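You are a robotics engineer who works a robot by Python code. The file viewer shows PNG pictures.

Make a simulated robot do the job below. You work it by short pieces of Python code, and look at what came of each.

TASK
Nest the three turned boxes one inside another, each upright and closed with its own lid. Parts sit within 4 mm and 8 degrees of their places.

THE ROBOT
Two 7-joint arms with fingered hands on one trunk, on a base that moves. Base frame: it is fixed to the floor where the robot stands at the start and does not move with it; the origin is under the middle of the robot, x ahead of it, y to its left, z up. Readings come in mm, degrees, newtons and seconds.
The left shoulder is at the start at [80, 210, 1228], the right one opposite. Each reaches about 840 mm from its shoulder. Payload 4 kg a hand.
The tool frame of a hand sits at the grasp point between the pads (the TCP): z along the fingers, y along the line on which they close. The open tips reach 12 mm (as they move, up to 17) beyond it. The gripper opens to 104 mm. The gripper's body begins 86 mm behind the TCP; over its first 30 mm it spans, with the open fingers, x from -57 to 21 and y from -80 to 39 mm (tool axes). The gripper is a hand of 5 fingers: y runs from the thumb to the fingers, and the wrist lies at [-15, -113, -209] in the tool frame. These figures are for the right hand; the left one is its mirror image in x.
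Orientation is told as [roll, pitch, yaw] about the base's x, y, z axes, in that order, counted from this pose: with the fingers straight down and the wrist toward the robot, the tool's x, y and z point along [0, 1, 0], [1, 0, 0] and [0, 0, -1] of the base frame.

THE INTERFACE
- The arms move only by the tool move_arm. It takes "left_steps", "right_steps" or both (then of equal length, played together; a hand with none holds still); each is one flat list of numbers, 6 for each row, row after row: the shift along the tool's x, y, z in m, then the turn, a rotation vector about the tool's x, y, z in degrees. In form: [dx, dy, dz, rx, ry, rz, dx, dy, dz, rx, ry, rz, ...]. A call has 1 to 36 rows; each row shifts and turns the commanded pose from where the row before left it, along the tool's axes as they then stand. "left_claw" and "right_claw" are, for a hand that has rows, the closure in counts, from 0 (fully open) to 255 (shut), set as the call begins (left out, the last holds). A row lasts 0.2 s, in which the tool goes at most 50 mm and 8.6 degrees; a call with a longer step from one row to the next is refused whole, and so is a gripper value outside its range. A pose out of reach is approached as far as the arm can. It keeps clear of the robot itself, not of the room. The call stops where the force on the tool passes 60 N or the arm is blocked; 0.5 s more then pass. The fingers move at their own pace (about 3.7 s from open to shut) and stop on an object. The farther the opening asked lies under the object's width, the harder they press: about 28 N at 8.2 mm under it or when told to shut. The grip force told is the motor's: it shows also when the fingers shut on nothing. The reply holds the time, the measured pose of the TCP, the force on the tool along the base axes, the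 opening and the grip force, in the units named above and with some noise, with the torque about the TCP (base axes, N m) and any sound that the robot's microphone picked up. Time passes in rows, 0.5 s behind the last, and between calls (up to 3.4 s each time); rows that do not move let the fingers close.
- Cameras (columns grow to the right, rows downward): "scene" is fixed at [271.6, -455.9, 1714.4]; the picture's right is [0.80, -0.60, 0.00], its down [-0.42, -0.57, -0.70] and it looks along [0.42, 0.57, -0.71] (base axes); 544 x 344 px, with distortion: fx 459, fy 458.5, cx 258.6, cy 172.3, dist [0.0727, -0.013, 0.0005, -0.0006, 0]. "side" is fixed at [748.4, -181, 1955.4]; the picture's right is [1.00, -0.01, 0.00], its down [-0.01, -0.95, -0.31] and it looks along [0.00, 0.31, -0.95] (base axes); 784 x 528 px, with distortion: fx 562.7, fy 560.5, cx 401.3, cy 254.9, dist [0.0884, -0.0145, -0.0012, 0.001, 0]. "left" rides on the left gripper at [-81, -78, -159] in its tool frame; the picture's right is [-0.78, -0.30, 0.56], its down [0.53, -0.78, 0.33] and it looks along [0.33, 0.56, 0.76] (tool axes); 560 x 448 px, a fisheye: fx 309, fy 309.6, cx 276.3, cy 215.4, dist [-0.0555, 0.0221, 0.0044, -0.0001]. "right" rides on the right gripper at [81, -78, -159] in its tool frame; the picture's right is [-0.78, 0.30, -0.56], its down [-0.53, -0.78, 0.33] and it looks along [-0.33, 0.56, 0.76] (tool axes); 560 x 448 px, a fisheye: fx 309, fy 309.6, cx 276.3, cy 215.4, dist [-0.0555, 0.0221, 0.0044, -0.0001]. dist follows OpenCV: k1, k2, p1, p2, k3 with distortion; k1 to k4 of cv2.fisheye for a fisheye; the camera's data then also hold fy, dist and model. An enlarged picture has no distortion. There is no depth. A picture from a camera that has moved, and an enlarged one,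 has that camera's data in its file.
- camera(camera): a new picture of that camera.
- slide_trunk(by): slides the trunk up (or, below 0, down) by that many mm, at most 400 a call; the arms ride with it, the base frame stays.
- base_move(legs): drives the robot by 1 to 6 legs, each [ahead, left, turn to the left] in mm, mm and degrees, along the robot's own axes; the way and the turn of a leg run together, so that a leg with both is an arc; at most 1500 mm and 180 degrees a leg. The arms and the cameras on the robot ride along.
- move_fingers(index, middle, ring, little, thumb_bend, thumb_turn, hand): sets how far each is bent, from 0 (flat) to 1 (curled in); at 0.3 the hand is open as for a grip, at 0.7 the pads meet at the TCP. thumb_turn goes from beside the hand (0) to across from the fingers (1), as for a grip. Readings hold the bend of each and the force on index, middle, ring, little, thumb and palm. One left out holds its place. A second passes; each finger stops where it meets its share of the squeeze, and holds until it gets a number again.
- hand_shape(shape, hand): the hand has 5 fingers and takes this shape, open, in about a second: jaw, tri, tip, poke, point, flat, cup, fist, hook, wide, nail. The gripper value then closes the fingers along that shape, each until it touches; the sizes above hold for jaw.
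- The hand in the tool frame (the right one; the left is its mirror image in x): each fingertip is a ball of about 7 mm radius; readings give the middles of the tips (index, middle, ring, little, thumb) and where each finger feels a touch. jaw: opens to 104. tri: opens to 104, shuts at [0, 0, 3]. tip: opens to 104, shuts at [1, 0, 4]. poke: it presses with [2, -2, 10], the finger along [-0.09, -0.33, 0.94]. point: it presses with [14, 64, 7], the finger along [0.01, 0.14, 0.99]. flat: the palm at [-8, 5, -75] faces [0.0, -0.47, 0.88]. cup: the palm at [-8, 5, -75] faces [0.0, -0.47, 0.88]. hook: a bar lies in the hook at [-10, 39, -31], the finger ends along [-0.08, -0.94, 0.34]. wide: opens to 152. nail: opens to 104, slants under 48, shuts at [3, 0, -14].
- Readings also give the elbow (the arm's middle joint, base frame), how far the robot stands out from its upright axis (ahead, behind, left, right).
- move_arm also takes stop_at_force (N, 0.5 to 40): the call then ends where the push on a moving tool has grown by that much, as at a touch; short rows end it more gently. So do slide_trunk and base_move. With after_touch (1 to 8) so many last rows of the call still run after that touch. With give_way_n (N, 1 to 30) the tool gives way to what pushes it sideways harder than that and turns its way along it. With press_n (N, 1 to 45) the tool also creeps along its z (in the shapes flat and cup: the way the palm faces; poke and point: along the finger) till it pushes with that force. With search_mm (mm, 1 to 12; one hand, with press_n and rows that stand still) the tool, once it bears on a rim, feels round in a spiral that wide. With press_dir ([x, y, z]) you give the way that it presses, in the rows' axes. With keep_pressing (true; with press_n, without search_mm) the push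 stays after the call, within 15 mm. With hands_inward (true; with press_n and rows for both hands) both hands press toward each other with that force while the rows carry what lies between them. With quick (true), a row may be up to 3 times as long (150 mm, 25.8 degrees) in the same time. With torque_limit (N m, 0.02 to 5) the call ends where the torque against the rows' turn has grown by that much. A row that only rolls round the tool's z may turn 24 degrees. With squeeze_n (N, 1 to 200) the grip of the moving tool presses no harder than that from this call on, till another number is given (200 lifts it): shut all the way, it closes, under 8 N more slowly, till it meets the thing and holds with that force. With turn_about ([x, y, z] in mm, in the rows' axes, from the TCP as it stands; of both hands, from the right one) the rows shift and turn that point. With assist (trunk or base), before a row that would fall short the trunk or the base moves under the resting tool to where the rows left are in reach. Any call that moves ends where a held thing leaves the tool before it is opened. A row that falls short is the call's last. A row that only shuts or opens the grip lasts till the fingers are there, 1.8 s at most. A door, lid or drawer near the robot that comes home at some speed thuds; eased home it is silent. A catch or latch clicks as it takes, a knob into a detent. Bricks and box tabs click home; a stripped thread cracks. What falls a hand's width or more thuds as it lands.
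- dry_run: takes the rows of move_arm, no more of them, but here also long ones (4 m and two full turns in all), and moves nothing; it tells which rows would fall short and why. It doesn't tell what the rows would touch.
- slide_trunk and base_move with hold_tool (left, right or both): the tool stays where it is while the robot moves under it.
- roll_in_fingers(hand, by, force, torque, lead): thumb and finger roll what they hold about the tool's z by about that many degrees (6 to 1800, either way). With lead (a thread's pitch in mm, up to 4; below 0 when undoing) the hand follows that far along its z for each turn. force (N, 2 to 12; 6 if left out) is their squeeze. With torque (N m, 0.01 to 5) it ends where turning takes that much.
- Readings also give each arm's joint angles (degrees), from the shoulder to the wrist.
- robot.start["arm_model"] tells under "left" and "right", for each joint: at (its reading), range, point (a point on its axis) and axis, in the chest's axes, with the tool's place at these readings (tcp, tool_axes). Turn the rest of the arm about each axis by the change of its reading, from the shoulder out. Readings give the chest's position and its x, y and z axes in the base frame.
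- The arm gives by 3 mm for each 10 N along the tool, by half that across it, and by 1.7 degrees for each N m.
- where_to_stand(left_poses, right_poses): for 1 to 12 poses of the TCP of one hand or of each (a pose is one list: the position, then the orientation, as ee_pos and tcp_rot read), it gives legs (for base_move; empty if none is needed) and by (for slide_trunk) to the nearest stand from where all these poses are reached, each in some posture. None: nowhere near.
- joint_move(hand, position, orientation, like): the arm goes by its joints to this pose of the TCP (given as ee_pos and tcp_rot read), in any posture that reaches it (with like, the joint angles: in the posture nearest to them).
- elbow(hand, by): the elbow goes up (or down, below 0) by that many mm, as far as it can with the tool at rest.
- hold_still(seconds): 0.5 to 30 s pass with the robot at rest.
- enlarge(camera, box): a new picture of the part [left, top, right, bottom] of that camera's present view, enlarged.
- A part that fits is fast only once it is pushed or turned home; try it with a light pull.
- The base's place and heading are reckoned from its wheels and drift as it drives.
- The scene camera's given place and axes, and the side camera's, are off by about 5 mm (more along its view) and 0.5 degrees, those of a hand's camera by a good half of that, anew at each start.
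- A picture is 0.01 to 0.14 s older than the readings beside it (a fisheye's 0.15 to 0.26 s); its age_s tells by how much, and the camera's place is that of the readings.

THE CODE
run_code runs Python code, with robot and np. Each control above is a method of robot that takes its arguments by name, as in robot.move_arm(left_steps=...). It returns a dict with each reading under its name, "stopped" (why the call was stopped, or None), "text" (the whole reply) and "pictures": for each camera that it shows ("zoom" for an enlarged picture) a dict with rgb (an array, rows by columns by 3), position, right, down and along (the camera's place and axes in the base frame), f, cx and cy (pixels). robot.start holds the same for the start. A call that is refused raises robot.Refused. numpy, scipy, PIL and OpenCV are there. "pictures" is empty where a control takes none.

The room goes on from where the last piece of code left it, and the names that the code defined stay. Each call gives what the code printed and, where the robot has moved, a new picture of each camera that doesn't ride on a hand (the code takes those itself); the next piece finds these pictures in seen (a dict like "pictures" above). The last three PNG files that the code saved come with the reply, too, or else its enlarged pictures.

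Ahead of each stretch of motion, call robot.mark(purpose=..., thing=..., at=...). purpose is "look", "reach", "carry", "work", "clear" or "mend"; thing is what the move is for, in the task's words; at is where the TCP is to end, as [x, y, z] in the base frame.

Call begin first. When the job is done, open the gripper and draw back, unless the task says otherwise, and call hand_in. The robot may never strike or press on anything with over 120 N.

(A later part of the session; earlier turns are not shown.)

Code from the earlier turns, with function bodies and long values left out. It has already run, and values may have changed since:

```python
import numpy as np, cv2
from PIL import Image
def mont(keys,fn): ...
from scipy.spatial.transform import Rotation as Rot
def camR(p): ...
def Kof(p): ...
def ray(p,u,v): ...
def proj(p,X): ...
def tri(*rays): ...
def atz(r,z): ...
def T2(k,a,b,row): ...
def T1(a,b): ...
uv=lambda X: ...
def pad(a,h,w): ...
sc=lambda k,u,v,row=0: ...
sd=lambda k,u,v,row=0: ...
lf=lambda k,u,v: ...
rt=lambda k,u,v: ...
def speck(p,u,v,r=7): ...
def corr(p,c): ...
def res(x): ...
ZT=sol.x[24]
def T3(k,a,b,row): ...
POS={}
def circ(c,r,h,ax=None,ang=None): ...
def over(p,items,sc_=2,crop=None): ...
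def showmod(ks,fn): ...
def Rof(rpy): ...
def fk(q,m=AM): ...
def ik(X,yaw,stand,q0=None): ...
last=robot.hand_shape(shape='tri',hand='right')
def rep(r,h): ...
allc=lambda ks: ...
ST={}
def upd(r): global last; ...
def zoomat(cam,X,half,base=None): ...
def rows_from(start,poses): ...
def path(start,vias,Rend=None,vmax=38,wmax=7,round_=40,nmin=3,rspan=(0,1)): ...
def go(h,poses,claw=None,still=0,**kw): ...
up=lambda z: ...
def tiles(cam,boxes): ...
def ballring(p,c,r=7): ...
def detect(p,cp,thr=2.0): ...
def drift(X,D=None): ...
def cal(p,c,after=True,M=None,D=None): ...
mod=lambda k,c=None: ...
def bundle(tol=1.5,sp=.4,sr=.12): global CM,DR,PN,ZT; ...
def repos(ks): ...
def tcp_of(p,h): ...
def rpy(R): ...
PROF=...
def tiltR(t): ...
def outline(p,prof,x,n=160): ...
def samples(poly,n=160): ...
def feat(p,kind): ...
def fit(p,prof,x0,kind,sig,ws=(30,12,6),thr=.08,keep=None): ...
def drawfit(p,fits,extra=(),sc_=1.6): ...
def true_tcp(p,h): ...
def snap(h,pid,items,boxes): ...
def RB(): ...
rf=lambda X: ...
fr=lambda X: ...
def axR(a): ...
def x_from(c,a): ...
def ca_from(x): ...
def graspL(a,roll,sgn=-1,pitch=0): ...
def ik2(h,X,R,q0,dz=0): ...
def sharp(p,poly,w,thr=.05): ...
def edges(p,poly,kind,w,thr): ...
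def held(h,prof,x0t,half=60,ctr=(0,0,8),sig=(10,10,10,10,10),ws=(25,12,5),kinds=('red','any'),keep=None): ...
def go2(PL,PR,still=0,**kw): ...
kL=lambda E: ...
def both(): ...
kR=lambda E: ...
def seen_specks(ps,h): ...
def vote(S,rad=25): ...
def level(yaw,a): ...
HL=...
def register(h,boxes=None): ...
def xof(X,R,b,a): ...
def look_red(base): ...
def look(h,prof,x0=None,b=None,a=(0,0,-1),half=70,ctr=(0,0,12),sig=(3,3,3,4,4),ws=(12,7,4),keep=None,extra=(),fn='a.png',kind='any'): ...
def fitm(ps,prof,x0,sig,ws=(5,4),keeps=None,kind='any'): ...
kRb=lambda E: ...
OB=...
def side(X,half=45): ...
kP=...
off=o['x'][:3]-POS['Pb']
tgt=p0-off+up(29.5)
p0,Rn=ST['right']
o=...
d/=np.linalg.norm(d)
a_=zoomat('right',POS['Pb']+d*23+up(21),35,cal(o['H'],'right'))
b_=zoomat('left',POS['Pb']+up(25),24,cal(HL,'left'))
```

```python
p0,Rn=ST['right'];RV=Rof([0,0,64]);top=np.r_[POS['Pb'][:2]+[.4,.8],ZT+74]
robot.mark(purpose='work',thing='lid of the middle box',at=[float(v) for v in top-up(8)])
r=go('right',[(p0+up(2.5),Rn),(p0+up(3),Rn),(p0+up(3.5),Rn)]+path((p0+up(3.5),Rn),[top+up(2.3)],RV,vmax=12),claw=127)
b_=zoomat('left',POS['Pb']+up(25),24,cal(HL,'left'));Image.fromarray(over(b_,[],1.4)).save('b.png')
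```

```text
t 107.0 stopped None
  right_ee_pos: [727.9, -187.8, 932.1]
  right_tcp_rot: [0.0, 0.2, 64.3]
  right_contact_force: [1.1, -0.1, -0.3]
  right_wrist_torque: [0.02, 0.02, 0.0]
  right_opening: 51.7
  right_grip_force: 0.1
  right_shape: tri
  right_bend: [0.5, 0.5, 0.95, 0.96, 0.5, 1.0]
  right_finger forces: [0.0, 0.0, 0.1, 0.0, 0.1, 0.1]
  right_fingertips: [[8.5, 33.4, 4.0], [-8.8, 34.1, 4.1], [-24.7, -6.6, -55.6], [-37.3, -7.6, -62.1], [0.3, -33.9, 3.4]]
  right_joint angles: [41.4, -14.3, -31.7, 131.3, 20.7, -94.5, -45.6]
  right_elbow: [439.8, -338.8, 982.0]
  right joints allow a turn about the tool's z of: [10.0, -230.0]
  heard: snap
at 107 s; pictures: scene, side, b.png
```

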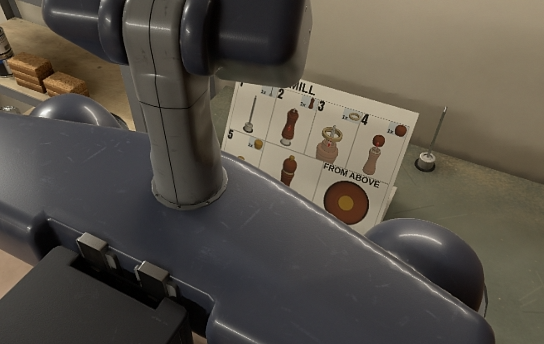

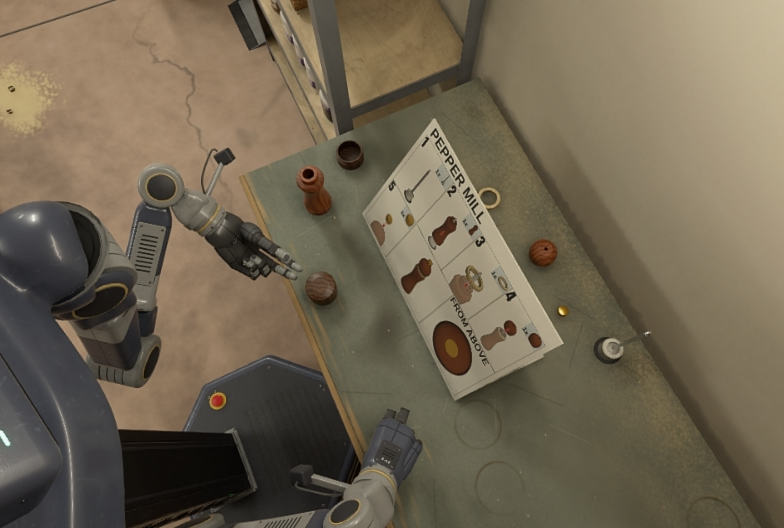

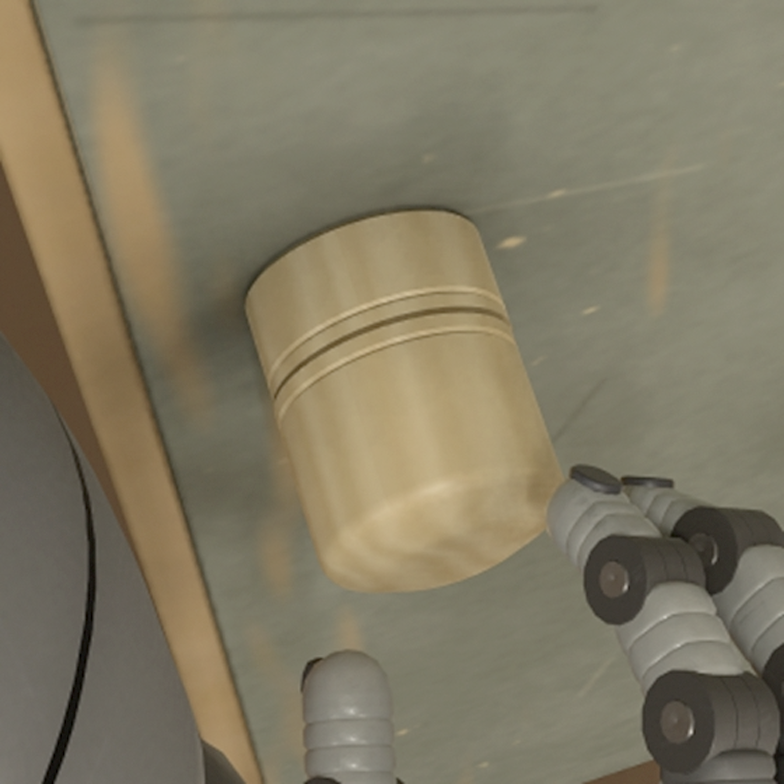

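```python
PROF['P']=[(21.9,0),(23.1,1.3),(23.1,50.3),(22.8,52.1),(21.5,53.4),(12.5,55.8)]
print(rf(POS['Pb']),rf(POS['Db']),rf(POS['Dl']),rf(OB['mill']),rf(ST['left'][0]),last['left_joint angles'])
RLp=Rof([0,0,24.4-48]);pl,Rl_=ST['left'];pre=POS['Pb']+up(92)
rv=Rot.from_matrix(Rl_.T@RLp).as_rotvec();print('turn',np.degrees(rv))
PL=path(ST['left'],[fr([335,110,1030]),pre+up(30),pre],RLp,vmax=30,wmax=7,round_=50,rspan=(0,.85))
p0,Rn=ST['right'];PR=path(ST['right'],[p0+up(25),fr([450,-390,990])],Rof([0,0,24.4+15]),vmax=36,round_=20,rspan=(.1,1));PR+=[PR[-1]]*(len(PL)-len(PR))
q=np.array(last['left_joint angles'])
for i,(X,R) in enumerate(PL):
    q,e,el,wr=ik2('left',X,R,q)
    if i%3==0 or i==len(PL)-1:print(i,np.round(rf(X)),np.round(q),round(e,1),np.round(el),'cam',np.round(rf(X+R@[-81,-78,-159])),'R',np.round(rf(PR[i][0])))
print(len(PL),robot.dry_run(left_steps=rows_from(ST['left'],PL),right_steps=rows_from(ST['right'],PR))['text'])
RLd=Rof([0,0,24.4-3])
seqL=PL[1::2]+[PL[-1],(POS['Pb']+up(46),RLp),(POS['Pb']+up(110),RLp),(fr([400,150,1050]),Rof([0,0,0])),(fr([470,370,1068]),RLd),(POS['Db']+up(190),RLd),(POS['Db']+up(50),RLd)]
seqR=PR[1::2]+[PR[-1]]*(len(seqL)-len(PR[1::2]))
print(len(seqL),robot.dry_run(left_steps=rows_from(ST['left'],seqL),right_steps=rows_from(ST['right'],seqR))['text'])
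print(ik2('right',*PR[-1],np.array(last['right_joint angles'])))
```

```text
[ 325.31 -145.75  860.22] [503.01 415.04 860.22] [332.46 167.77 860.22] [399.55 348.51 997.62] [ 302.23  193.97 1010.7 ] [12.4, -14.9, 39.5, 127.0, 69.2, -115.3, 103.4]
turn [-10.03 122.28 122.83]
0 [ 303.  193. 1011.] [   4.  -17.   45.  127.   71. -112.  104.] 0.0 [-21. 185. 985.] cam [ 286.  370. 1090.] R [ 326. -145.  940.]
3 [ 307.  182. 1014.] [ -16.  -23.   57.  127.   75. -102.  103.] 0.0 [-49. 226. 996.] cam [ 299.  356. 1101.] R [ 361. -213.  966.]
6 [ 316.  158. 1019.] [-34. -26.  63. 128.  75. -96.  97.] 0.0 [ -46.  268. 1001.] cam [ 325.  322. 1124.] R [ 407. -304.  978.]
9 [ 327.  126. 1024.] [-54. -26.  72. 128.  71. -91.  89.] 0.0 [ -17.  305. 1000.] cam [ 349.  269. 1154.] R [ 446. -383.  989.]
12 [ 333.   89. 1025.] [-76. -27.  80. 128.  66. -87.  81.] 0.0 [  24.  338. 1003.] cam [ 359.  204. 1180.] R [ 450. -390.  990.]
15 [ 333.   52. 1019.] [-95. -30.  86. 128.  59. -84.  74.] 0.0 [  72.  358. 1008.] cam [ 351.  135. 1194.] R [ 450. -390.  990.]
18 [ 331.   15. 1012.] [-107.  -21.   90.  128.   45.  -87.   59.] 9.6 [ 90. 315. 988.] cam [ 330.   68. 1200.] R [ 450. -390.  990.]
21 [ 330.  -22. 1005.] [ -76.   18.   60.  125.   12. -106.   19.] 0.0 [ 82. 122. 979.] cam [ 301.    5. 1196.] R [ 450. -390.  990.]
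24 [329. -59. 998.] [ -75.   19.   45.  121.    3. -102.    9.] 0.0 [ 87. 120. 980.] cam [ 266.  -49. 1182.] R [ 450. -390.  990.]
27 [327. -96. 992.] [-75.  21.  34. 116.  -5. -97.  -2.] 0.0 [ 92. 113. 982.] cam [ 230.  -93. 1160.] R [ 450. -390.  990.]
30 [ 326. -129.  983.] [-75.  23.  27. 110.  -9. -93.  -5.] 0.0 [ 95. 107. 985.] cam [ 214. -125. 1142.] R [ 450. -390.  990.]
33 [ 325. -146.  966.] [-75.  22.  24. 106.  -9. -89.  -2.] 0.0 [ 96. 112. 983.] cam [ 213. -142. 1125.] R [ 450. -390.  990.]
36 [ 325. -146.  953.] [-73.  20.  22. 105.  -8. -87.  -1.] 0.0 [ 96. 122. 980.] cam [ 213. -142. 1112.] R [ 450. -390.  990.]
37 [ 325. -146.  952.] [-73.  20.  21. 105.  -8. -86.  -0.] 0.0 [ 97. 123. 980.] cam [ 213. -142. 1111.] R [ 450. -390.  990.]
Traceback (most recent call last):
  File "code64", line 12, in <module>
    print(len(PL),robot.dry_run(left_steps=rows_from(ST['left'],PL),right_steps=rows_from(ST['right'],PR))['text'])
                  ~~~~~~~~~~~~~^^^^^^^^^^^^^^^^^^^^^^^^^^^^^^^^^^^^^^^^^^^^^^^^^^^^^^^^^^^^^^^^^^^^^^^^^^^
Refused: steps must be a list of 6 to 216 entries
at 107 s; pictures: none, as the robot has not moved
```

```python
PL=path(ST['left'],[fr([345,90,1025]),pre+up(30),pre],RLp,vmax=30,wmax=8.2,round_=50,rspan=(0,.92))
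PR=path(ST['right'],[p0+up(25),fr([450,-390,990])],Rof([0,0,24.4+15]),vmax=36,round_=20,rspan=(.1,1));PR+=[PR[-1]]*(len(PL)-len(PR))
print(len(PL),robot.dry_run(left_steps=rows_from(ST['left'],PL),right_steps=rows_from(ST['right'],PR))['text'])
RLd=Rof([0,0,24.4-3])
seqL=PL[1::2]+[PL[-1],(POS['Pb']+up(46),RLp),(POS['Pb']+up(110),RLp),(fr([400,150,1050]),Rof([0,0,0])),(fr([470,370,1068]),RLd),(POS['Db']+up(190),RLd),(POS['Db']+up(50),RLd)]
seqR=PR[1::2]+[PR[-1]]*(len(seqL)-len(PR[1::2]))
print(len(seqL),robot.dry_run(left_steps=rows_from(ST['left'],seqL),right_steps=rows_from(ST['right'],seqR))['text'])
print(ik2('right',*PR[-1],np.array(last['right_joint angles'])))
```

```text
30 every row is in reach
left fingertips at the last pose, as now bent (base frame): [[764.0, -214.0, 949.0], [772.0, -198.0, 949.0], [731.0, -163.0, 1008.0], [734.0, -152.0, 1015.0], [686.0, -171.0, 950.0]]
right fingertips at the last pose, as now bent (base frame): [[962.0, -334.0, 985.0], [974.0, -348.0, 985.0], [952.0, -386.0, 1044.0], [959.0, -396.0, 1051.0], [915.0, -384.0, 986.0]]
22 every row is in reach
left fingertips at the last pose, as now bent (base frame): [[700.0, 404.0, 907.0], [694.0, 421.0, 907.0], [640.0, 416.0, 966.0], [635.0, 426.0, 973.0], [614.0, 379.0, 908.0]]
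right fingertips at the last pose, as now bent (base frame): [[961.0, -334.0, 985.0], [974.0, -348.0, 985.0], [952.0, -386.0, 1044.0], [959.0, -396.0, 1051.0], [915.0, -384.0, 986.0]]
(array([  51.59,   29.02,  -15.04,  100.77,   36.01, -100.42,  -35.8 ]), np.float64(0.025394849309600585), array([ 155.26, -317.48,  996.53]), array([ 344.26, -433.83, 1199.31]))
at 107 s; pictures: scene, side
```

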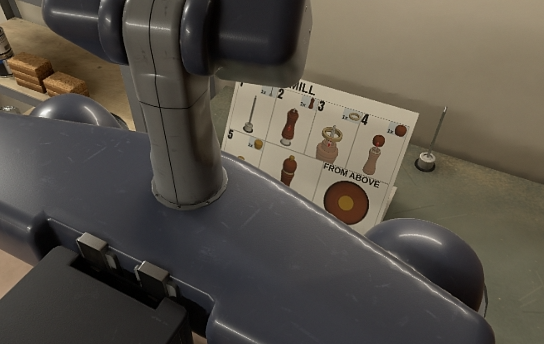

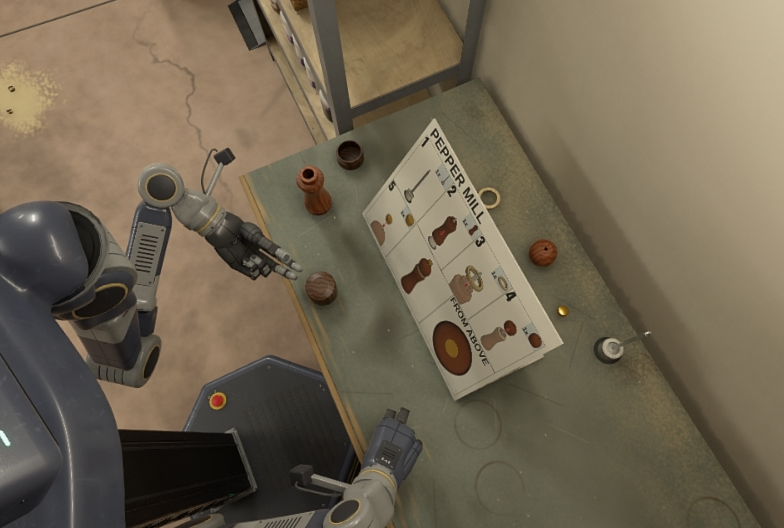

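```python
robot.mark(purpose='reach',thing='middle box',at=[float(v) for v in POS['Pb']+up(46)])
r=go2(PL,PR,still=3,left_claw=108,right_claw=0)
o=look('left',PROF['P'],np.r_[POS['Pb'],0,0],ctr=(0,0,55),sig=(4,4,.1,.05,.05),ws=(20,10,5));print(o['x'][:3]-POS['Pb'])
```

```text
t 114.3 stopped None
  left_ee_pos: [728.0, -189.7, 952.6]
  left_tcp_rot: [-0.1, 0.2, -23.3]
  left_contact_force: [0.1, -0.2, 0.1]
  left_mean force: [-0.12, -0.06, -0.18]
  left_wrist_torque: [-0.01, 0.0, -0.05]
  left_opening: 59.7
  left_grip_force: 0.2
  left_shape: tri
  left_bend: [0.47, 0.47, 0.95, 0.96, 0.48, 1.0]
  left_finger forces: [0.0, 0.0, 0.1, 0.0, 0.1, 0.1]
  left_fingertips: [[-8.2, 36.6, 4.7], [8.5, 37.5, 4.1], [25.0, -6.9, -55.5], [36.1, -7.1, -61.9], [-0.7, -38.4, 3.4]]
  left_joint angles: [-48.0, 18.8, -8.0, 105.7, -2.4, -87.8, 7.9]
  left_elbow: [431.0, -1.9, 976.5]
  left joints allow a turn about the tool's z of: [200.0, -180.0]
t 114.3 stopped None
  right_ee_pos: [940.3, -361.6, 989.0]
  right_tcp_rot: [0.3, 0.3, 39.0]
  right_contact_force: [0.0, 0.3, -0.3]
  right_mean force: [-0.04, -0.18, 0.06]
  right_wrist_torque: [-0.01, 0.01, 0.0]
  right_opening: 96.4
  right_grip_force: 0.0
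  right_shape: tri
  right_bend: [0.31, 0.3, 0.95, 0.96, 0.35, 0.97]
  right_finger forces: [0.0, 0.1, 0.0, 0.1, 0.1, 0.0]
  right_fingertips: [[9.4, 56.8, 3.1], [-7.9, 59.2, 4.7], [-24.7, -6.6, -55.6], [-35.2, -8.6, -61.9], [0.1, -59.4, 1.4]]
  right_joint angles: [54.3, 29.2, -18.4, 101.6, 37.2, -100.2, -34.0]
  right_elbow: [643.0, -423.4, 995.9]
  right joints allow a turn about the tool's z of: [120.0, -160.0]
left specks 30 of 87 rms 0.14 corr [-0.47 -1.99  0.69 -0.05 -0.01 -0.01]
fit [ 727.58 -189.16  860.22   -0.03   -0.01] [160] 0.44
tcp seen [ 728.61 -189.26  952.86] reading [ 728.  -189.7  952.6] in tool [ 0.08 -0.63 92.64] [-0.004, -0.004, -1.0]
[-0.09  0.08 -0.01]
at 116 s; pictures: scene, side, a.png
```

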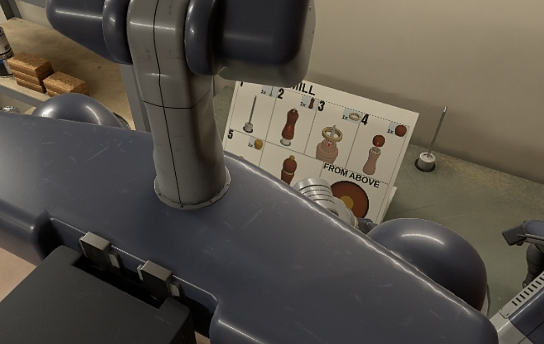

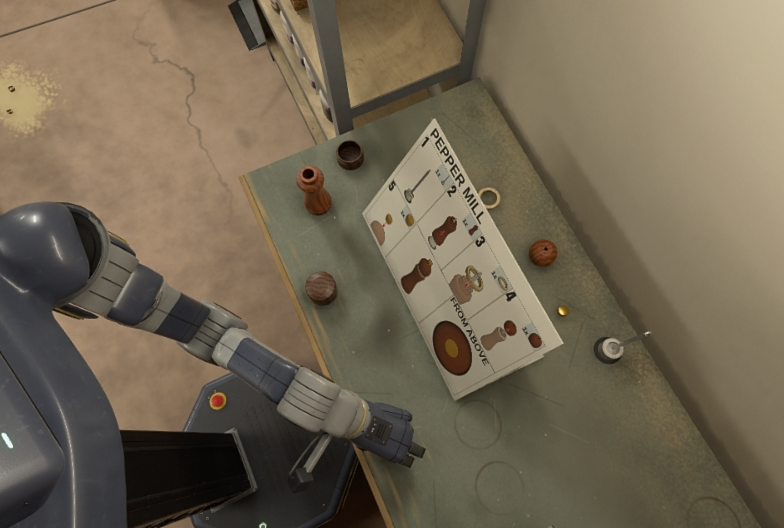

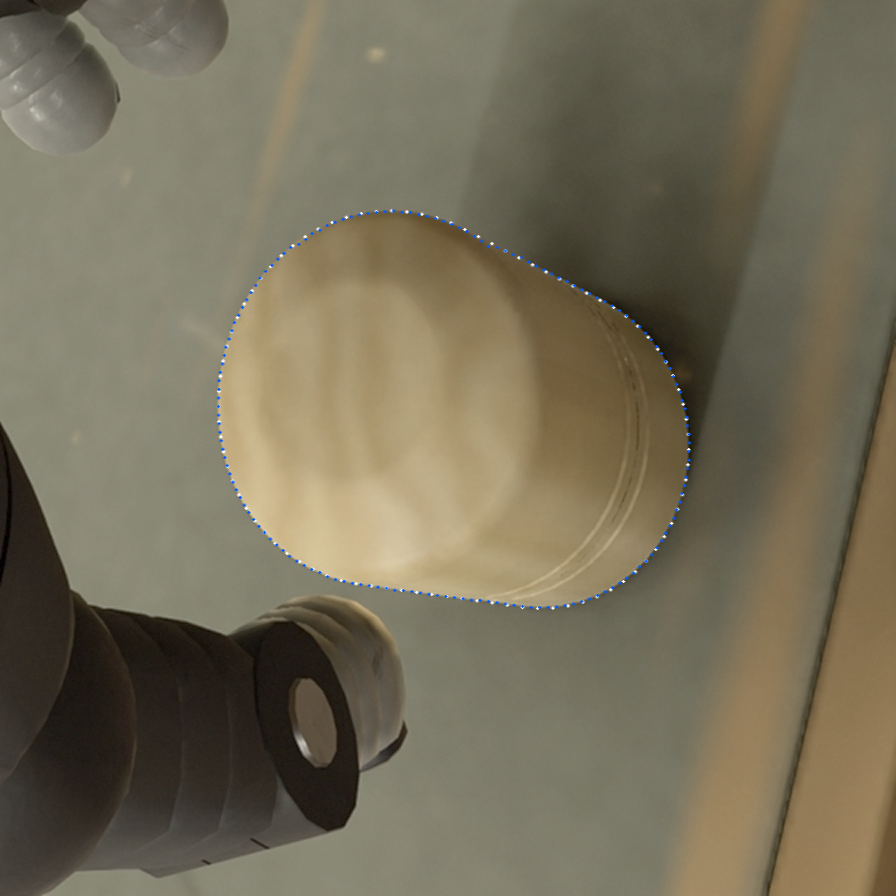

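```python
p0,Rn=ST['left'];d=o['x'][:3]+up(41)-(o['X']+o['R']@[.2,.3,3.7]);tgt=p0+d
r=go('left',path(ST['left'],[tgt+up(28),tgt],None,vmax=14,round_=12),still=2)
o=look('left',PROF['P'],o['x'],ctr=(0,0,18),half=75,sig=(4,4,.1,.05,.05),ws=(20,10,5))
g=o['b']+o['a']*(o['b'][2]-3.7);print('axis at pad height',g)
e=g[:2]-[.2,.3];e=np.where(np.abs(e)>.9,e*.7,0);p0,Rn=ST['left']
kPl=lambda E:~((E[:,1]>335)&(E[:,0]>205)&(E[:,0]<335))
if np.abs(g[:2]).max()<4 and r['stopped'] is None:
    r=go('left',[(p0+Rn@np.r_[e,0],Rn)],claw=162,squeeze_n=5,still=7)
    if min(r['left_finger forces'][i] for i in(0,1,4))>1:
        robot.mark(purpose='carry',thing='middle box',at=[float(v) for v in POS['Db']+up(50)])
        p0,Rn=ST['left'];r=go('left',path(ST['left'],[p0+up(12)],None,vmax=6),still=2)
    o=look('left',PROF['P'],b=[0,.5,o['b'][2]],ctr=(0,0,18),half=75,sig=(3,3,1,2,2),ws=(16,8,4),keep=kPl);print('height',o['x'][2]-ZT)
```

```text
t 119.1 stopped None
  left_ee_pos: [726.7, -187.4, 904.4]
  left_tcp_rot: [-0.1, 0.2, -23.3]
  left_contact_force: [-0.1, -0.1, 0.0]
  left_mean force: [-0.05, 0.19, 0.02]
  left_wrist_torque: [0.01, -0.02, -0.01]
  left_opening: 59.7
  left_grip_force: 0.1
  left_shape: tri
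  left_bend: [0.47, 0.47, 0.95, 0.96, 0.48, 1.0]
  left_finger forces: [0.1, 0.1, 0.0, 0.0, 0.1, 0.0]
  left_fingertips: [[-8.2, 36.6, 4.7], [8.5, 37.5, 4.1], [25.0, -6.9, -55.5], [36.1, -7.1, -61.9], [-0.7, -38.4, 3.4]]
  left_joint angles: [-47.5, 13.1, -8.4, 101.8, -3.1, -78.2, 8.0]
  left_elbow: [400.9, 14.5, 971.3]
  left joints allow a turn about the tool's z of: [200.0, -180.0]
left specks 22 of 64 rms 0.21 corr [ 0.1  -1.21  1.31 -0.06 -0.02  0.03]
fit [ 727.75 -189.15  860.26   -0.04   -0.02] [157] 0.47
tcp seen [ 727.41 -188.43  904.88] reading [ 726.7 -187.4  904.4] in tool [-0.4   0.79 44.61] [-0.002, -0.005, -1.0]
axis at pad height [-0.5   0.59  3.7 ]
t 123.7 stopped None
  left_ee_pos: [726.8, -187.3, 904.5]
  left_tcp_rot: [-0.1, 0.2, -23.3]
  left_contact_force: [0.1, -0.5, -0.9]
  left_mean force: [-0.03, 0.1, -0.02]
  left_wrist_torque: [-0.03, 0.01, 0.02]
  left_opening: 41.2
  left_grip_force: 5.1
  left_shape: tri
  left_bend: [0.55, 0.55, 1.0, 1.0, 0.53, 1.0]
  left_finger forces: [2.4, 2.3, 0.0, 0.0, 4.4, 0.0]
  left_fingertips: [[-8.0, 27.1, 3.9], [8.6, 26.0, 3.8], [24.5, -5.7, -63.5], [35.8, -5.9, -68.1], [-0.5, -28.9, 3.1]]
  left_touch: [[-7.5, 21.4, 4.3], [6.7, 20.9, 4.3], -, -, [0.6, -23.4, 3.1]]
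  left_joint angles: [-47.5, 13.1, -8.3, 101.8, -3.1, -78.2, 8.0]
  left_elbow: [400.9, 14.5, 971.3]
  left joints allow a turn about the tool's z of: [200.0, -180.0]
t 125.0 stopped None
  left_ee_pos: [726.3, -188.1, 915.5]
  left_tcp_rot: [-0.1, 0.2, -23.3]
  left_contact_force: [0.4, -0.6, -0.5]
  left_mean force: [-0.11, 0.02, -0.34]
  left_wrist_torque: [0.0, 0.02, 0.03]
  left_opening: 41.2
  left_grip_force: 5.0
  left_shape: tri
  left_bend: [0.55, 0.55, 1.0, 1.0, 0.53, 1.0]
  left_finger forces: [2.2, 2.2, 0.0, 0.0, 4.4, 0.0]
  left_fingertips: [[-8.0, 27.1, 3.9], [8.6, 26.0, 3.8], [24.5, -5.7, -63.5], [35.8, -5.9, -68.1], [-0.5, -28.9, 3.1]]
  left_touch: [[-7.3, 21.9, 4.2], [6.8, 21.2, 4.2], -, -, [0.5, -22.6, 3.0]]
  left_joint angles: [-47.6, 14.3, -8.5, 103.1, -3.0, -80.7, 8.1]
  left_elbow: [408.8, 9.9, 975.1]
  left joints allow a turn about the tool's z of: [200.0, -180.0]
left specks 23 of 73 rms 0.16 corr [-0.11 -1.68  0.29 -0.07  0.01  0.15]
fit [ 726.73 -189.81  872.97   -0.82   -0.06] [129] 0.21
tcp seen [ 727.02 -189.16  917.08] reading [ 726.3 -188.1  915.5] in tool [-0.56  0.18 44.11] [0.009, -0.011, -1.0]
height 12.743759106891162
at 126 s; pictures: scene, side, a.png
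```

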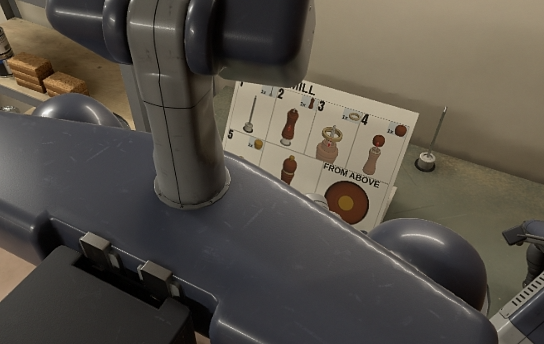

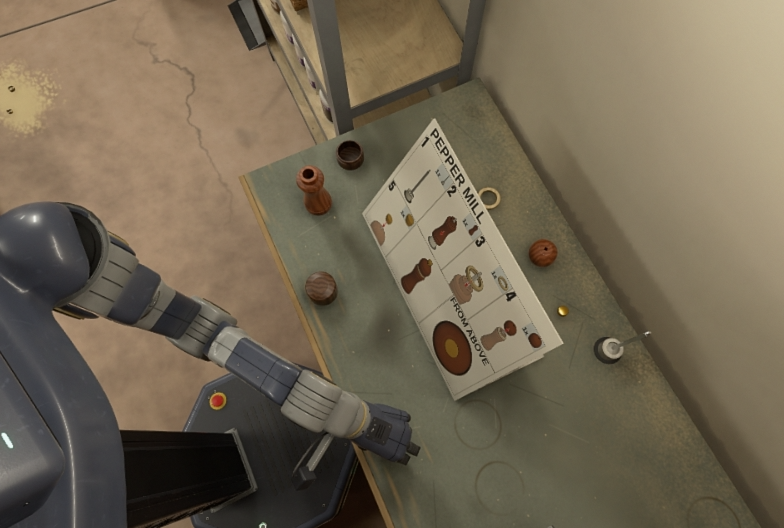

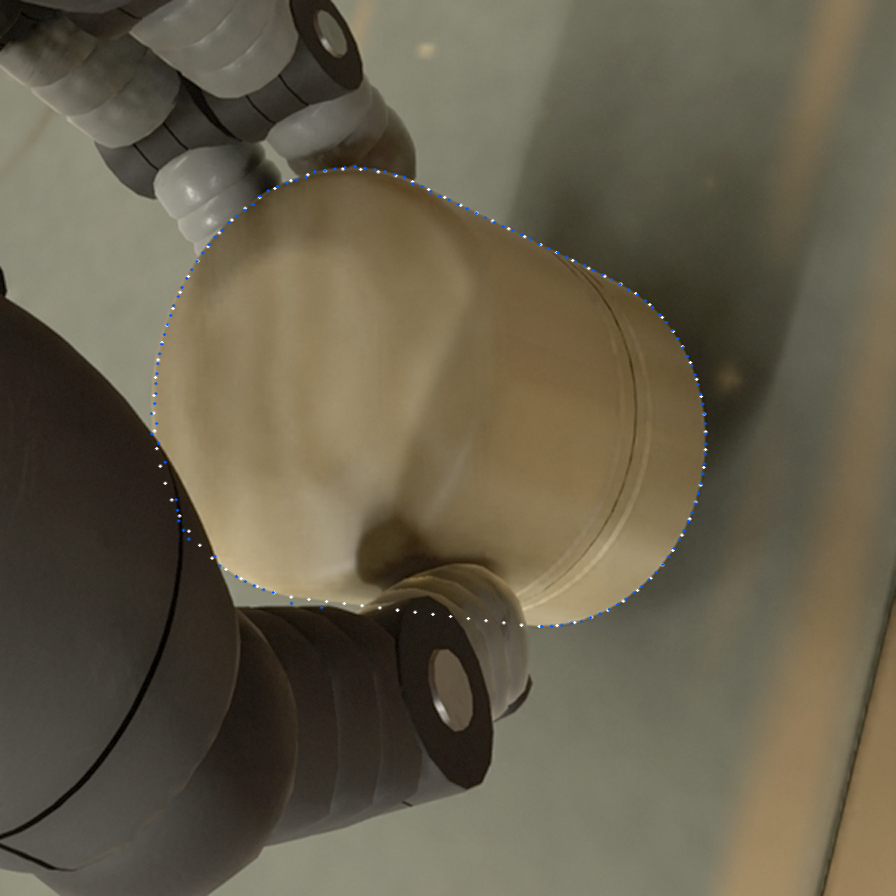

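```python
HB=o['b'].copy();HA=o['a'].copy();p0,Rn=ST['left'];RLd=level(24.4-8,[.004,-.008,-1]);tgt=POS['Db']+up(33+10)-RLd@HB
P_=path(ST['left'],[p0+up(55),fr([400,130,1052]),fr([470,335,1068]),np.r_[tgt[:2],1055],tgt],RLd,vmax=36,round_=60,rspan=(.05,.65))
t_=robot.dry_run(left_steps=rows_from(ST['left'],P_+[(tgt-up(40),RLd)]))['text'];print(len(P_),t_)
if t_.startswith('every row'):
    r=go('left',P_,still=3)
    H=robot.camera(camera='left')['pictures']['left'];Image.fromarray(over(H,[],1.5)).save('h.png')
    hd=held('left',PROF['P'],(HB,HA),half=75,ctr=(0,0,18),kinds=('any',),ws=(8,4),keep=kPl,sig=(2,2,1,2,2))
    Image.fromarray(drawfit(hd['p'],[(PROF['P'],hd['x'],hd['E'])],mod('Db')[:4])).save('a.png')
```

```text
27 every row is in reach
left fingertips at the last pose, as now bent (base frame): [[687.0, 395.0, 904.0], [682.0, 411.0, 905.0], [647.0, 417.0, 972.0], [644.0, 428.0, 978.0], [631.0, 387.0, 906.0]]
t 135.4 stopped None
  left_ee_pos: [658.2, 395.2, 948.9]
  left_tcp_rot: [0.2, 0.1, 16.1]
  left_contact_force: [0.3, 0.2, -0.4]
  left_mean force: [-0.19, 0.07, -0.47]
  left_wrist_torque: [-0.03, 0.03, -0.04]
  left_opening: 41.2
  left_grip_force: 4.8
  left_shape: tri
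  left_bend: [0.55, 0.55, 1.0, 1.0, 0.53, 1.0]
  left_finger forces: [2.4, 2.3, 0.0, 0.0, 4.4, 0.1]
  left_fingertips: [[-8.0, 27.1, 3.9], [8.6, 26.0, 3.8], [24.5, -5.7, -63.5], [35.8, -5.9, -68.1], [-0.5, -28.9, 3.1]]
  left_touch: [[-7.4, 22.5, 3.3], [7.5, 21.3, 3.6], -, -, [1.2, -23.2, 3.0]]
  left_joint angles: [41.1, 31.4, -5.5, 86.6, 27.5, -89.1, -37.5]
  left_elbow: [414.9, 156.6, 999.7]
  left joints allow a turn about the tool's z of: [120.0, -200.0]
fit [659.85 394.33 905.12  -0.31  -0.57] n 131 median px 0.09
bottom in tool [-0.82 -0.07 43.52] axis [0.009, -0.009, -1.0]
at 136 s; pictures: scene, side, h.png, a.png
```

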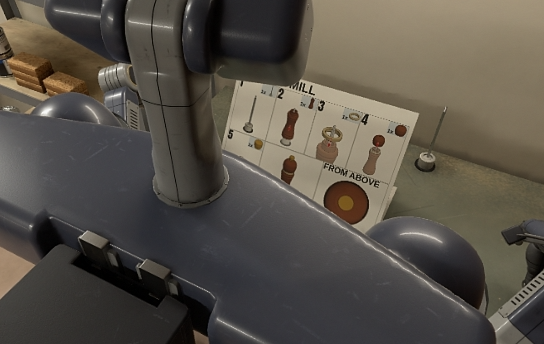

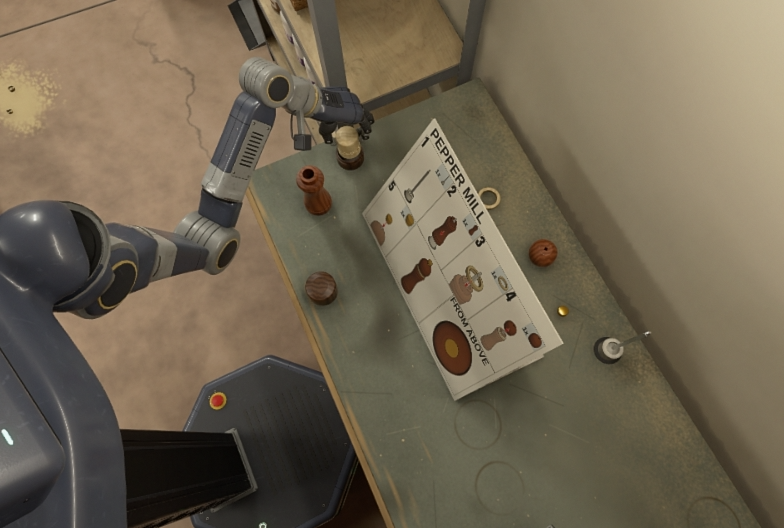

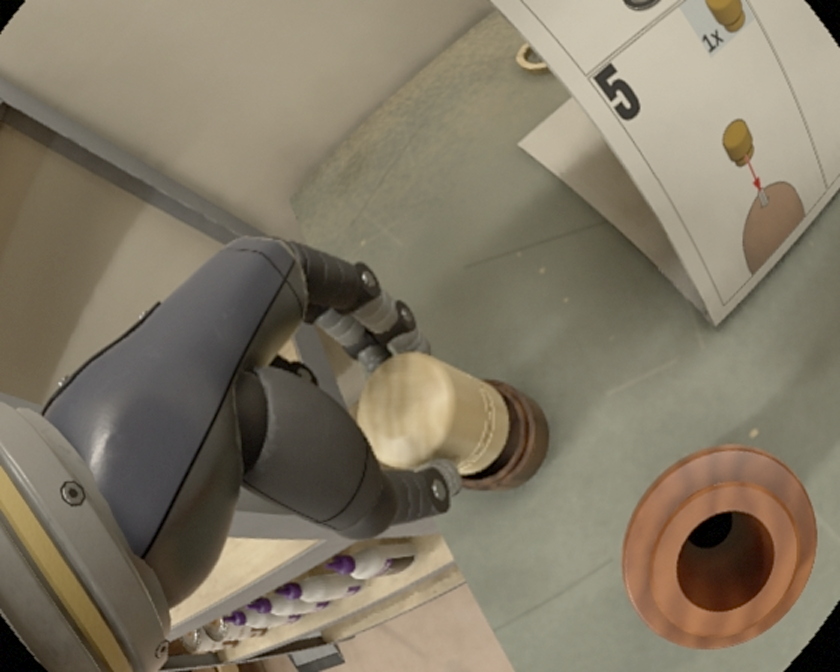

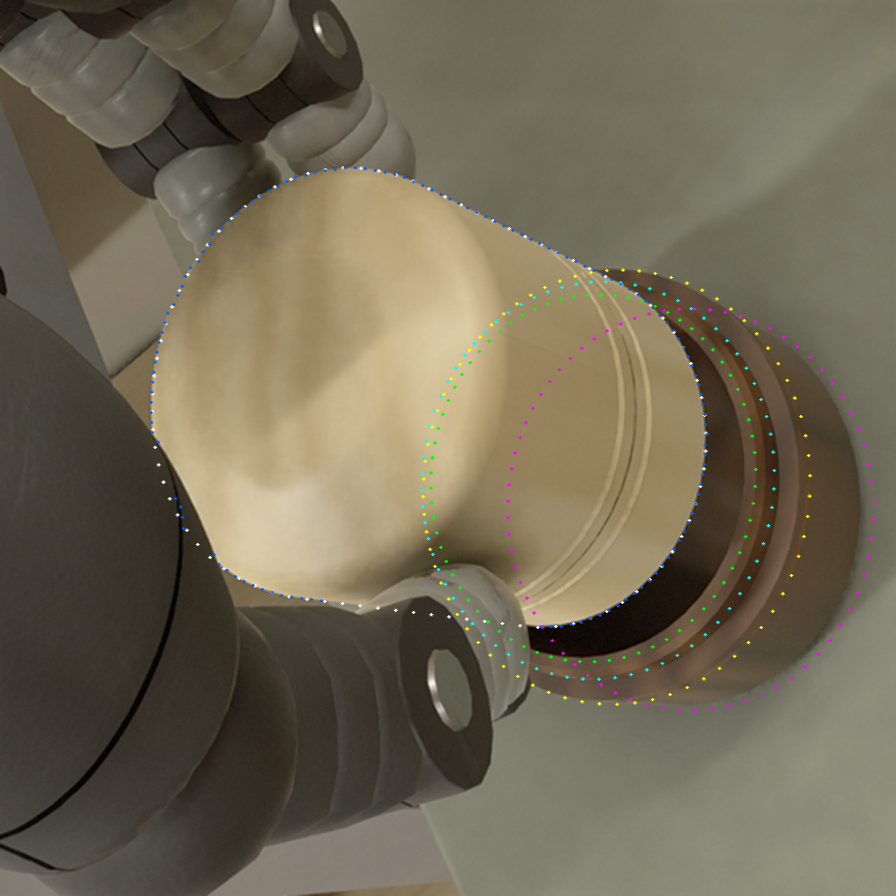

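```python
PROF['Db']=[(28.3,0),(29.5,1.3),(29.5,27)]
DBOX=[[270,130,400,260],[380,210,530,340],[310,320,420,440]]
def rel_dark(prof,b,a,keep,half=75,ctr=(0,0,18),ws=(10,5,3),kside=None):
    M=register('left',DBOX);H=robot.camera(camera='left')['pictures']['left'];X0,R0_=tcp_of(H,'left')
    p=cal(zoomat('left',X0+R0_@np.array(ctr,float),half,cal(H,'left')),'left',M=M);X,R=true_tcp(p,'left');sp=side(POS['Db']+up(45))
    x0=xof(X,R,np.array(b,float),np.array(a,float))
    x1,_=fitm([p],prof,x0,(2,2,1,2,2),ws=ws,keeps=[keep])
    x,Es=fitm([p,sp],prof,x1,(2,2,2,2,2),ws=ws,keeps=[keep,kside])
    def outside(q): 
        eq=outline(q,prof,x)[1];return lambda E:(E@eq[:,:2].T+eq[:,2]).max(1)>8
    xd,Ed=fitm([p,sp],PROF['Db'],np.r_[POS['Db'],0,0],(3,3,.3,.02,.02),ws=(10,5,3),keeps=[outside(p),outside(sp)])
    print('tcp seen',X,'reading',ST['left'][0],'dark box',xd[:3]-POS['Db'],'\nOFF',x[:3]-xd[:3],'tilt',x[3:],'in tool',R.T@(x[:3]-X))
    Image.fromarray(np.hstack([drawfit(p,[(prof,x,Es[0]),(PROF['Db'],xd,Ed[0])],sc_=1.5),pad(drawfit(sp,[(prof,x,Es[1]),(PROF['Db'],xd,Ed[1])],sc_=1.6)[:,200:],840,850)])).save('a.png')
    return dict(x=x,xd=xd,off=x[:3]-xd[:3],b=R.T@(x[:3]-X),a=R.T@tiltR(x[3:])[:,2],X=X,R=R)
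o=rel_dark(PROF['P'],hd['b'],hd['a'],kPl)
```

```text
left specks 6 of 31 rms 0.04 corr [ 0.82  0.99 -0.32 -0.01  0.01 -0.01]
fit [658.72 393.88 904.66  -0.26  -0.6 ] [132] 0.06
fit [658.72 393.83 904.94   0.01  -0.82] [133, 153] 0.06
fit [657.34 396.02 860.34  -0.    -0.  ] [93, 90] 0.5
tcp seen [658.63 394.56 948.2 ] reading [658.2 395.2 948.9] dark box [-0.49  1.16  0.12] 
OFF [ 1.38 -2.2  44.59] tilt [ 0.01 -0.82] in tool [-0.77 -0.09 43.26]
at 139 s; pictures: a.png
```

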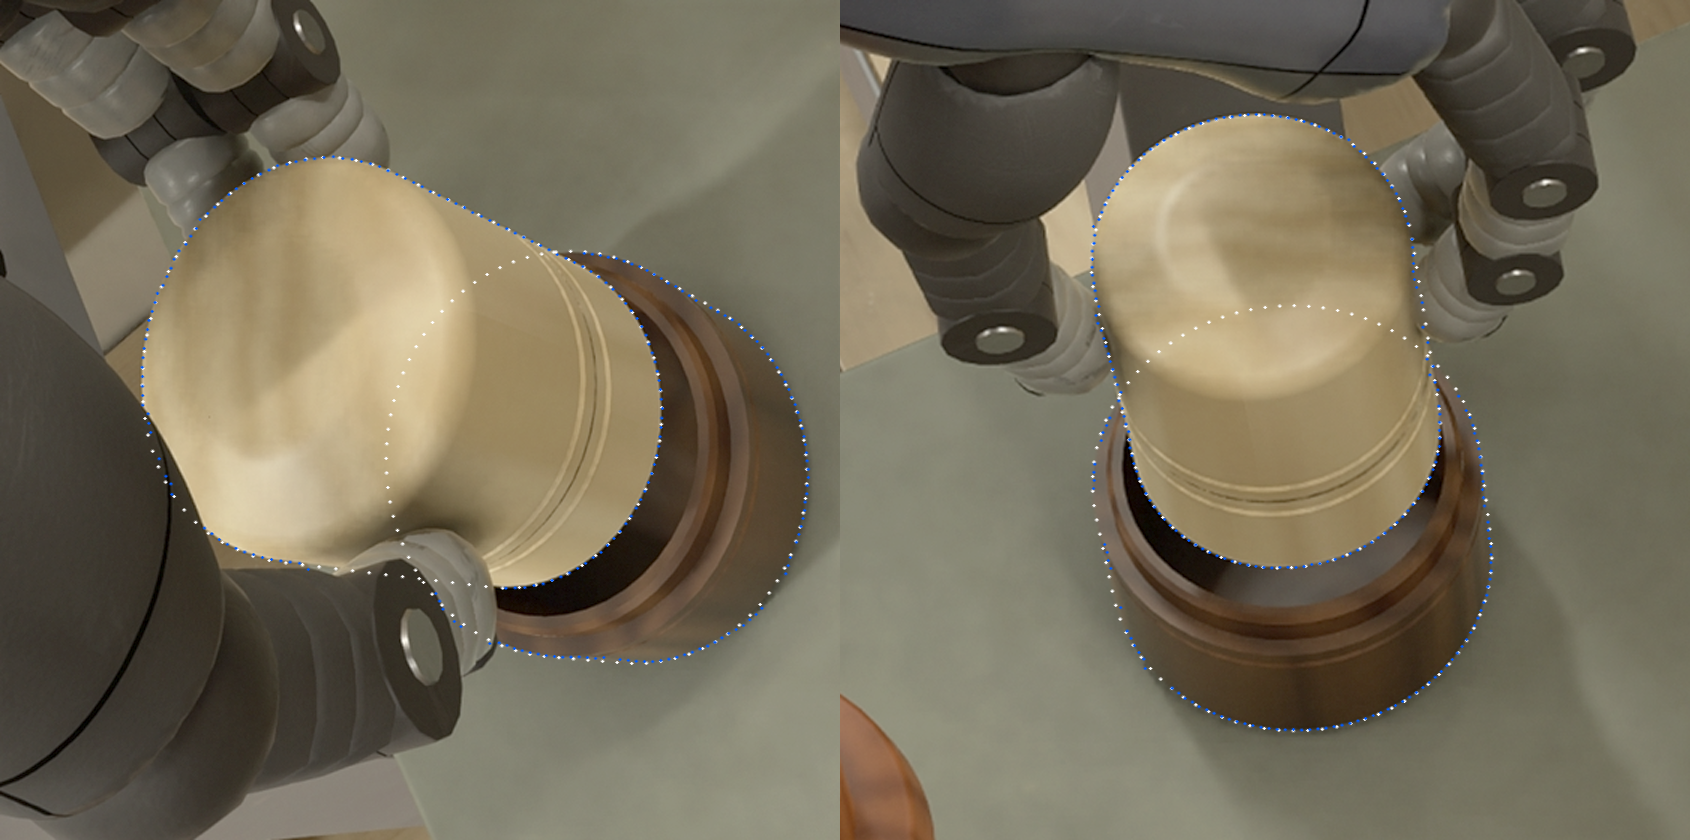

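```python
POS['Db']=np.r_[o['xd'][:2]+[.2,0],ZT]
p0,Rn=ST['left'];Rt=tiltR(-o['x'][3:]*.7)@Rn;tgt=p0+Rn@o['b']-o['off']*[.8,.9,1]+up(35.5)-Rt@o['b']
r=go('left',path(ST['left'],[tgt+up(5),tgt],Rt,vmax=5,round_=2),still=3)
o=rel_dark(PROF['P'],o['b'],o['a'],kPl)
```

```text
t 142.3 stopped None
  left_ee_pos: [659.3, 397.3, 939.3]
  left_tcp_rot: [0.3, 0.8, 16.0]
  left_contact_force: [-0.4, 0.1, -0.9]
  left_mean force: [-0.3, -0.06, -0.9]
  left_wrist_torque: [0.0, -0.01, 0.01]
  left_opening: 41.2
  left_grip_force: 5.0
  left_shape: tri
  left_bend: [0.55, 0.55, 1.0, 1.0, 0.53, 1.0]
  left_finger forces: [2.4, 2.2, 0.0, 0.1, 4.5, 0.0]
  left_fingertips: [[-8.0, 27.1, 3.9], [8.6, 26.0, 3.8], [24.5, -5.7, -63.5], [35.8, -5.9, -68.1], [-0.5, -28.9, 3.1]]
  left_touch: [[-7.1, 22.0, 3.8], [6.6, 21.7, 3.3], -, -, [0.8, -23.2, 4.0]]
  left_joint angles: [41.2, 31.2, -5.7, 85.1, 27.0, -88.1, -38.2]
  left_elbow: [414.9, 156.6, 999.7]
  left joints allow a turn about the tool's z of: [130.0, -200.0]
left specks 7 of 24 rms 0.19 corr [ 0.73  1.22  0.77  0.   -0.01 -0.  ]
fit [657.66 396.   895.43  -0.48   0.25] [132] 0.03
fit [657.58 395.86 896.06   0.01  -0.16] [128, 155] 0.07
fit [657.38 396.01 860.36  -0.    -0.  ] [93, 93] 0.49
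tcp seen [658.2  396.82 938.93] reading [659.3 397.3 939.3] dark box [-0.16 -0.01  0.14] 
OFF [ 0.2  -0.15 35.7 ] tilt [ 0.01 -0.16] in tool [-0.91 -0.19 42.87]
at 143 s; pictures: scene, side, a.png
```

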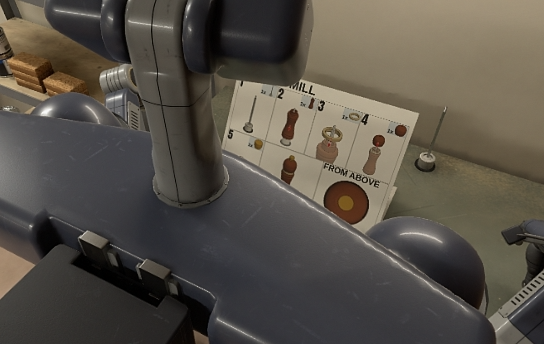

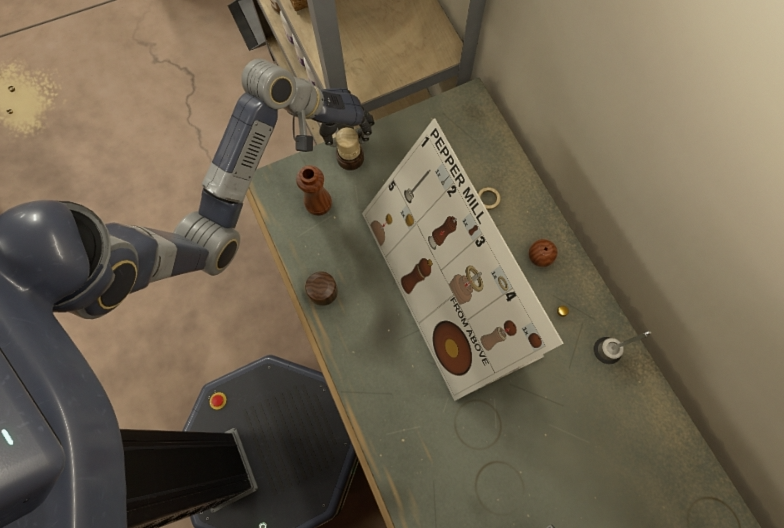

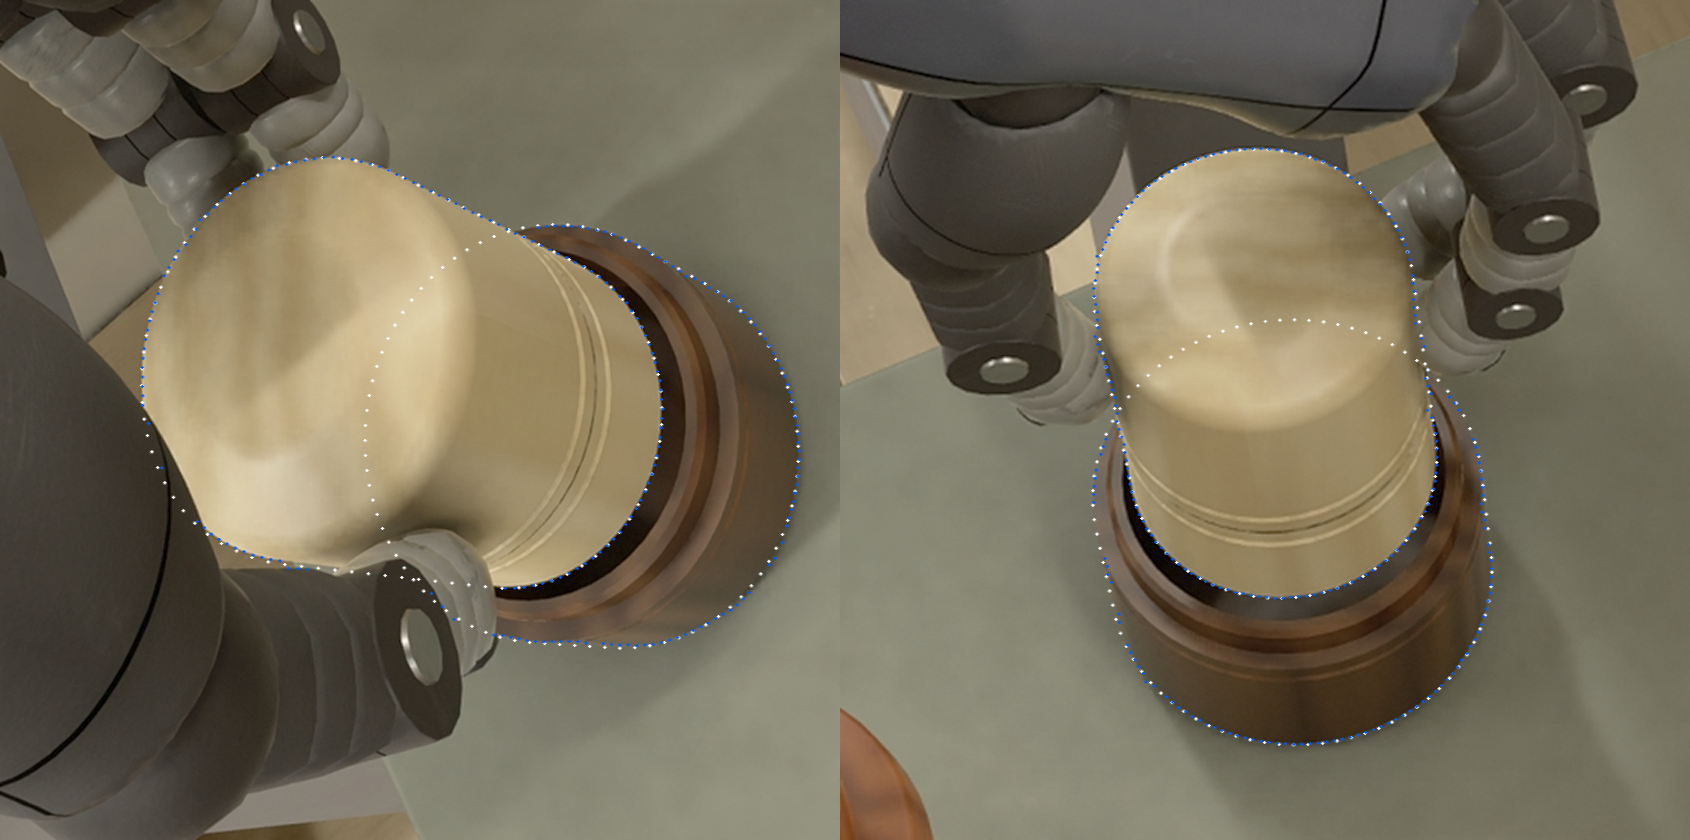

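```python
p0,Rn=ST['left']
r=go('left',[(p0+up(-z),Rn) for z in(1.5,3.5,6,10,15,20,24,27,29,30.5,32,33.3,34.5)],stop_at_force=2.5,still=2)
M=register('left',DBOX);H=robot.camera(camera='left')['pictures']['left'];X,R=true_tcp(cal(H,'left',M=M),'left');print('box bottom',X+R@o['b']-POS['Db'])
sp=side(POS['Db']+up(35));Image.fromarray(drawfit(sp,[(PROF['P'],xof(X,R,o['b'],o['a']),[])],mod('Db')[3:4],1.3)).save('a.png')
```

```text
t 148.3 stopped stopped in row 12 (left hand): the force on the tool changed by as much as was asked; the commanded pose now lies on the row's line, as far along as the tool got
  left_ee_pos: [658.9, 396.3, 910.0]
  left_tcp_rot: [0.3, 0.8, 16.0]
  left_contact_force: [-0.6, 0.0, -0.5]
  left_wrist_torque: [-0.02, -0.02, 0.01]
  left_opening: 41.2
  left_grip_force: 4.9
  left_shape: tri
  left_bend: [0.55, 0.55, 1.0, 1.0, 0.53, 1.0]
  left_finger forces: [2.5, 2.3, 0.1, 0.0, 4.5, 0.0]
  left_fingertips: [[-8.0, 27.1, 3.9], [8.6, 26.0, 3.8], [24.5, -5.7, -63.5], [35.8, -5.9, -68.1], [-0.5, -28.9, 3.1]]
  left_touch: [[-6.8, 21.1, 4.2], [6.9, 20.7, 4.2], -, -, [1.0, -23.5, 3.1]]
  left_joint angles: [41.0, 28.6, -5.7, 82.8, 26.9, -83.7, -40.4]
  left_elbow: [408.0, 140.1, 998.1]
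  left joints allow a turn about the tool's z of: [110.0, -190.0]
  stopped in row 12 (left hand): the force on the tool changed by as much as was asked; the commanded pose now lies on the row's line, as far along as the tool got
left specks 5 of 17 rms 0.09 corr [ 0.    0.38  0.19 -0.02 -0.04 -0.07]
box bottom [ 0.25 -0.53  6.65]
at 149 s; pictures: scene, side, a.png
```

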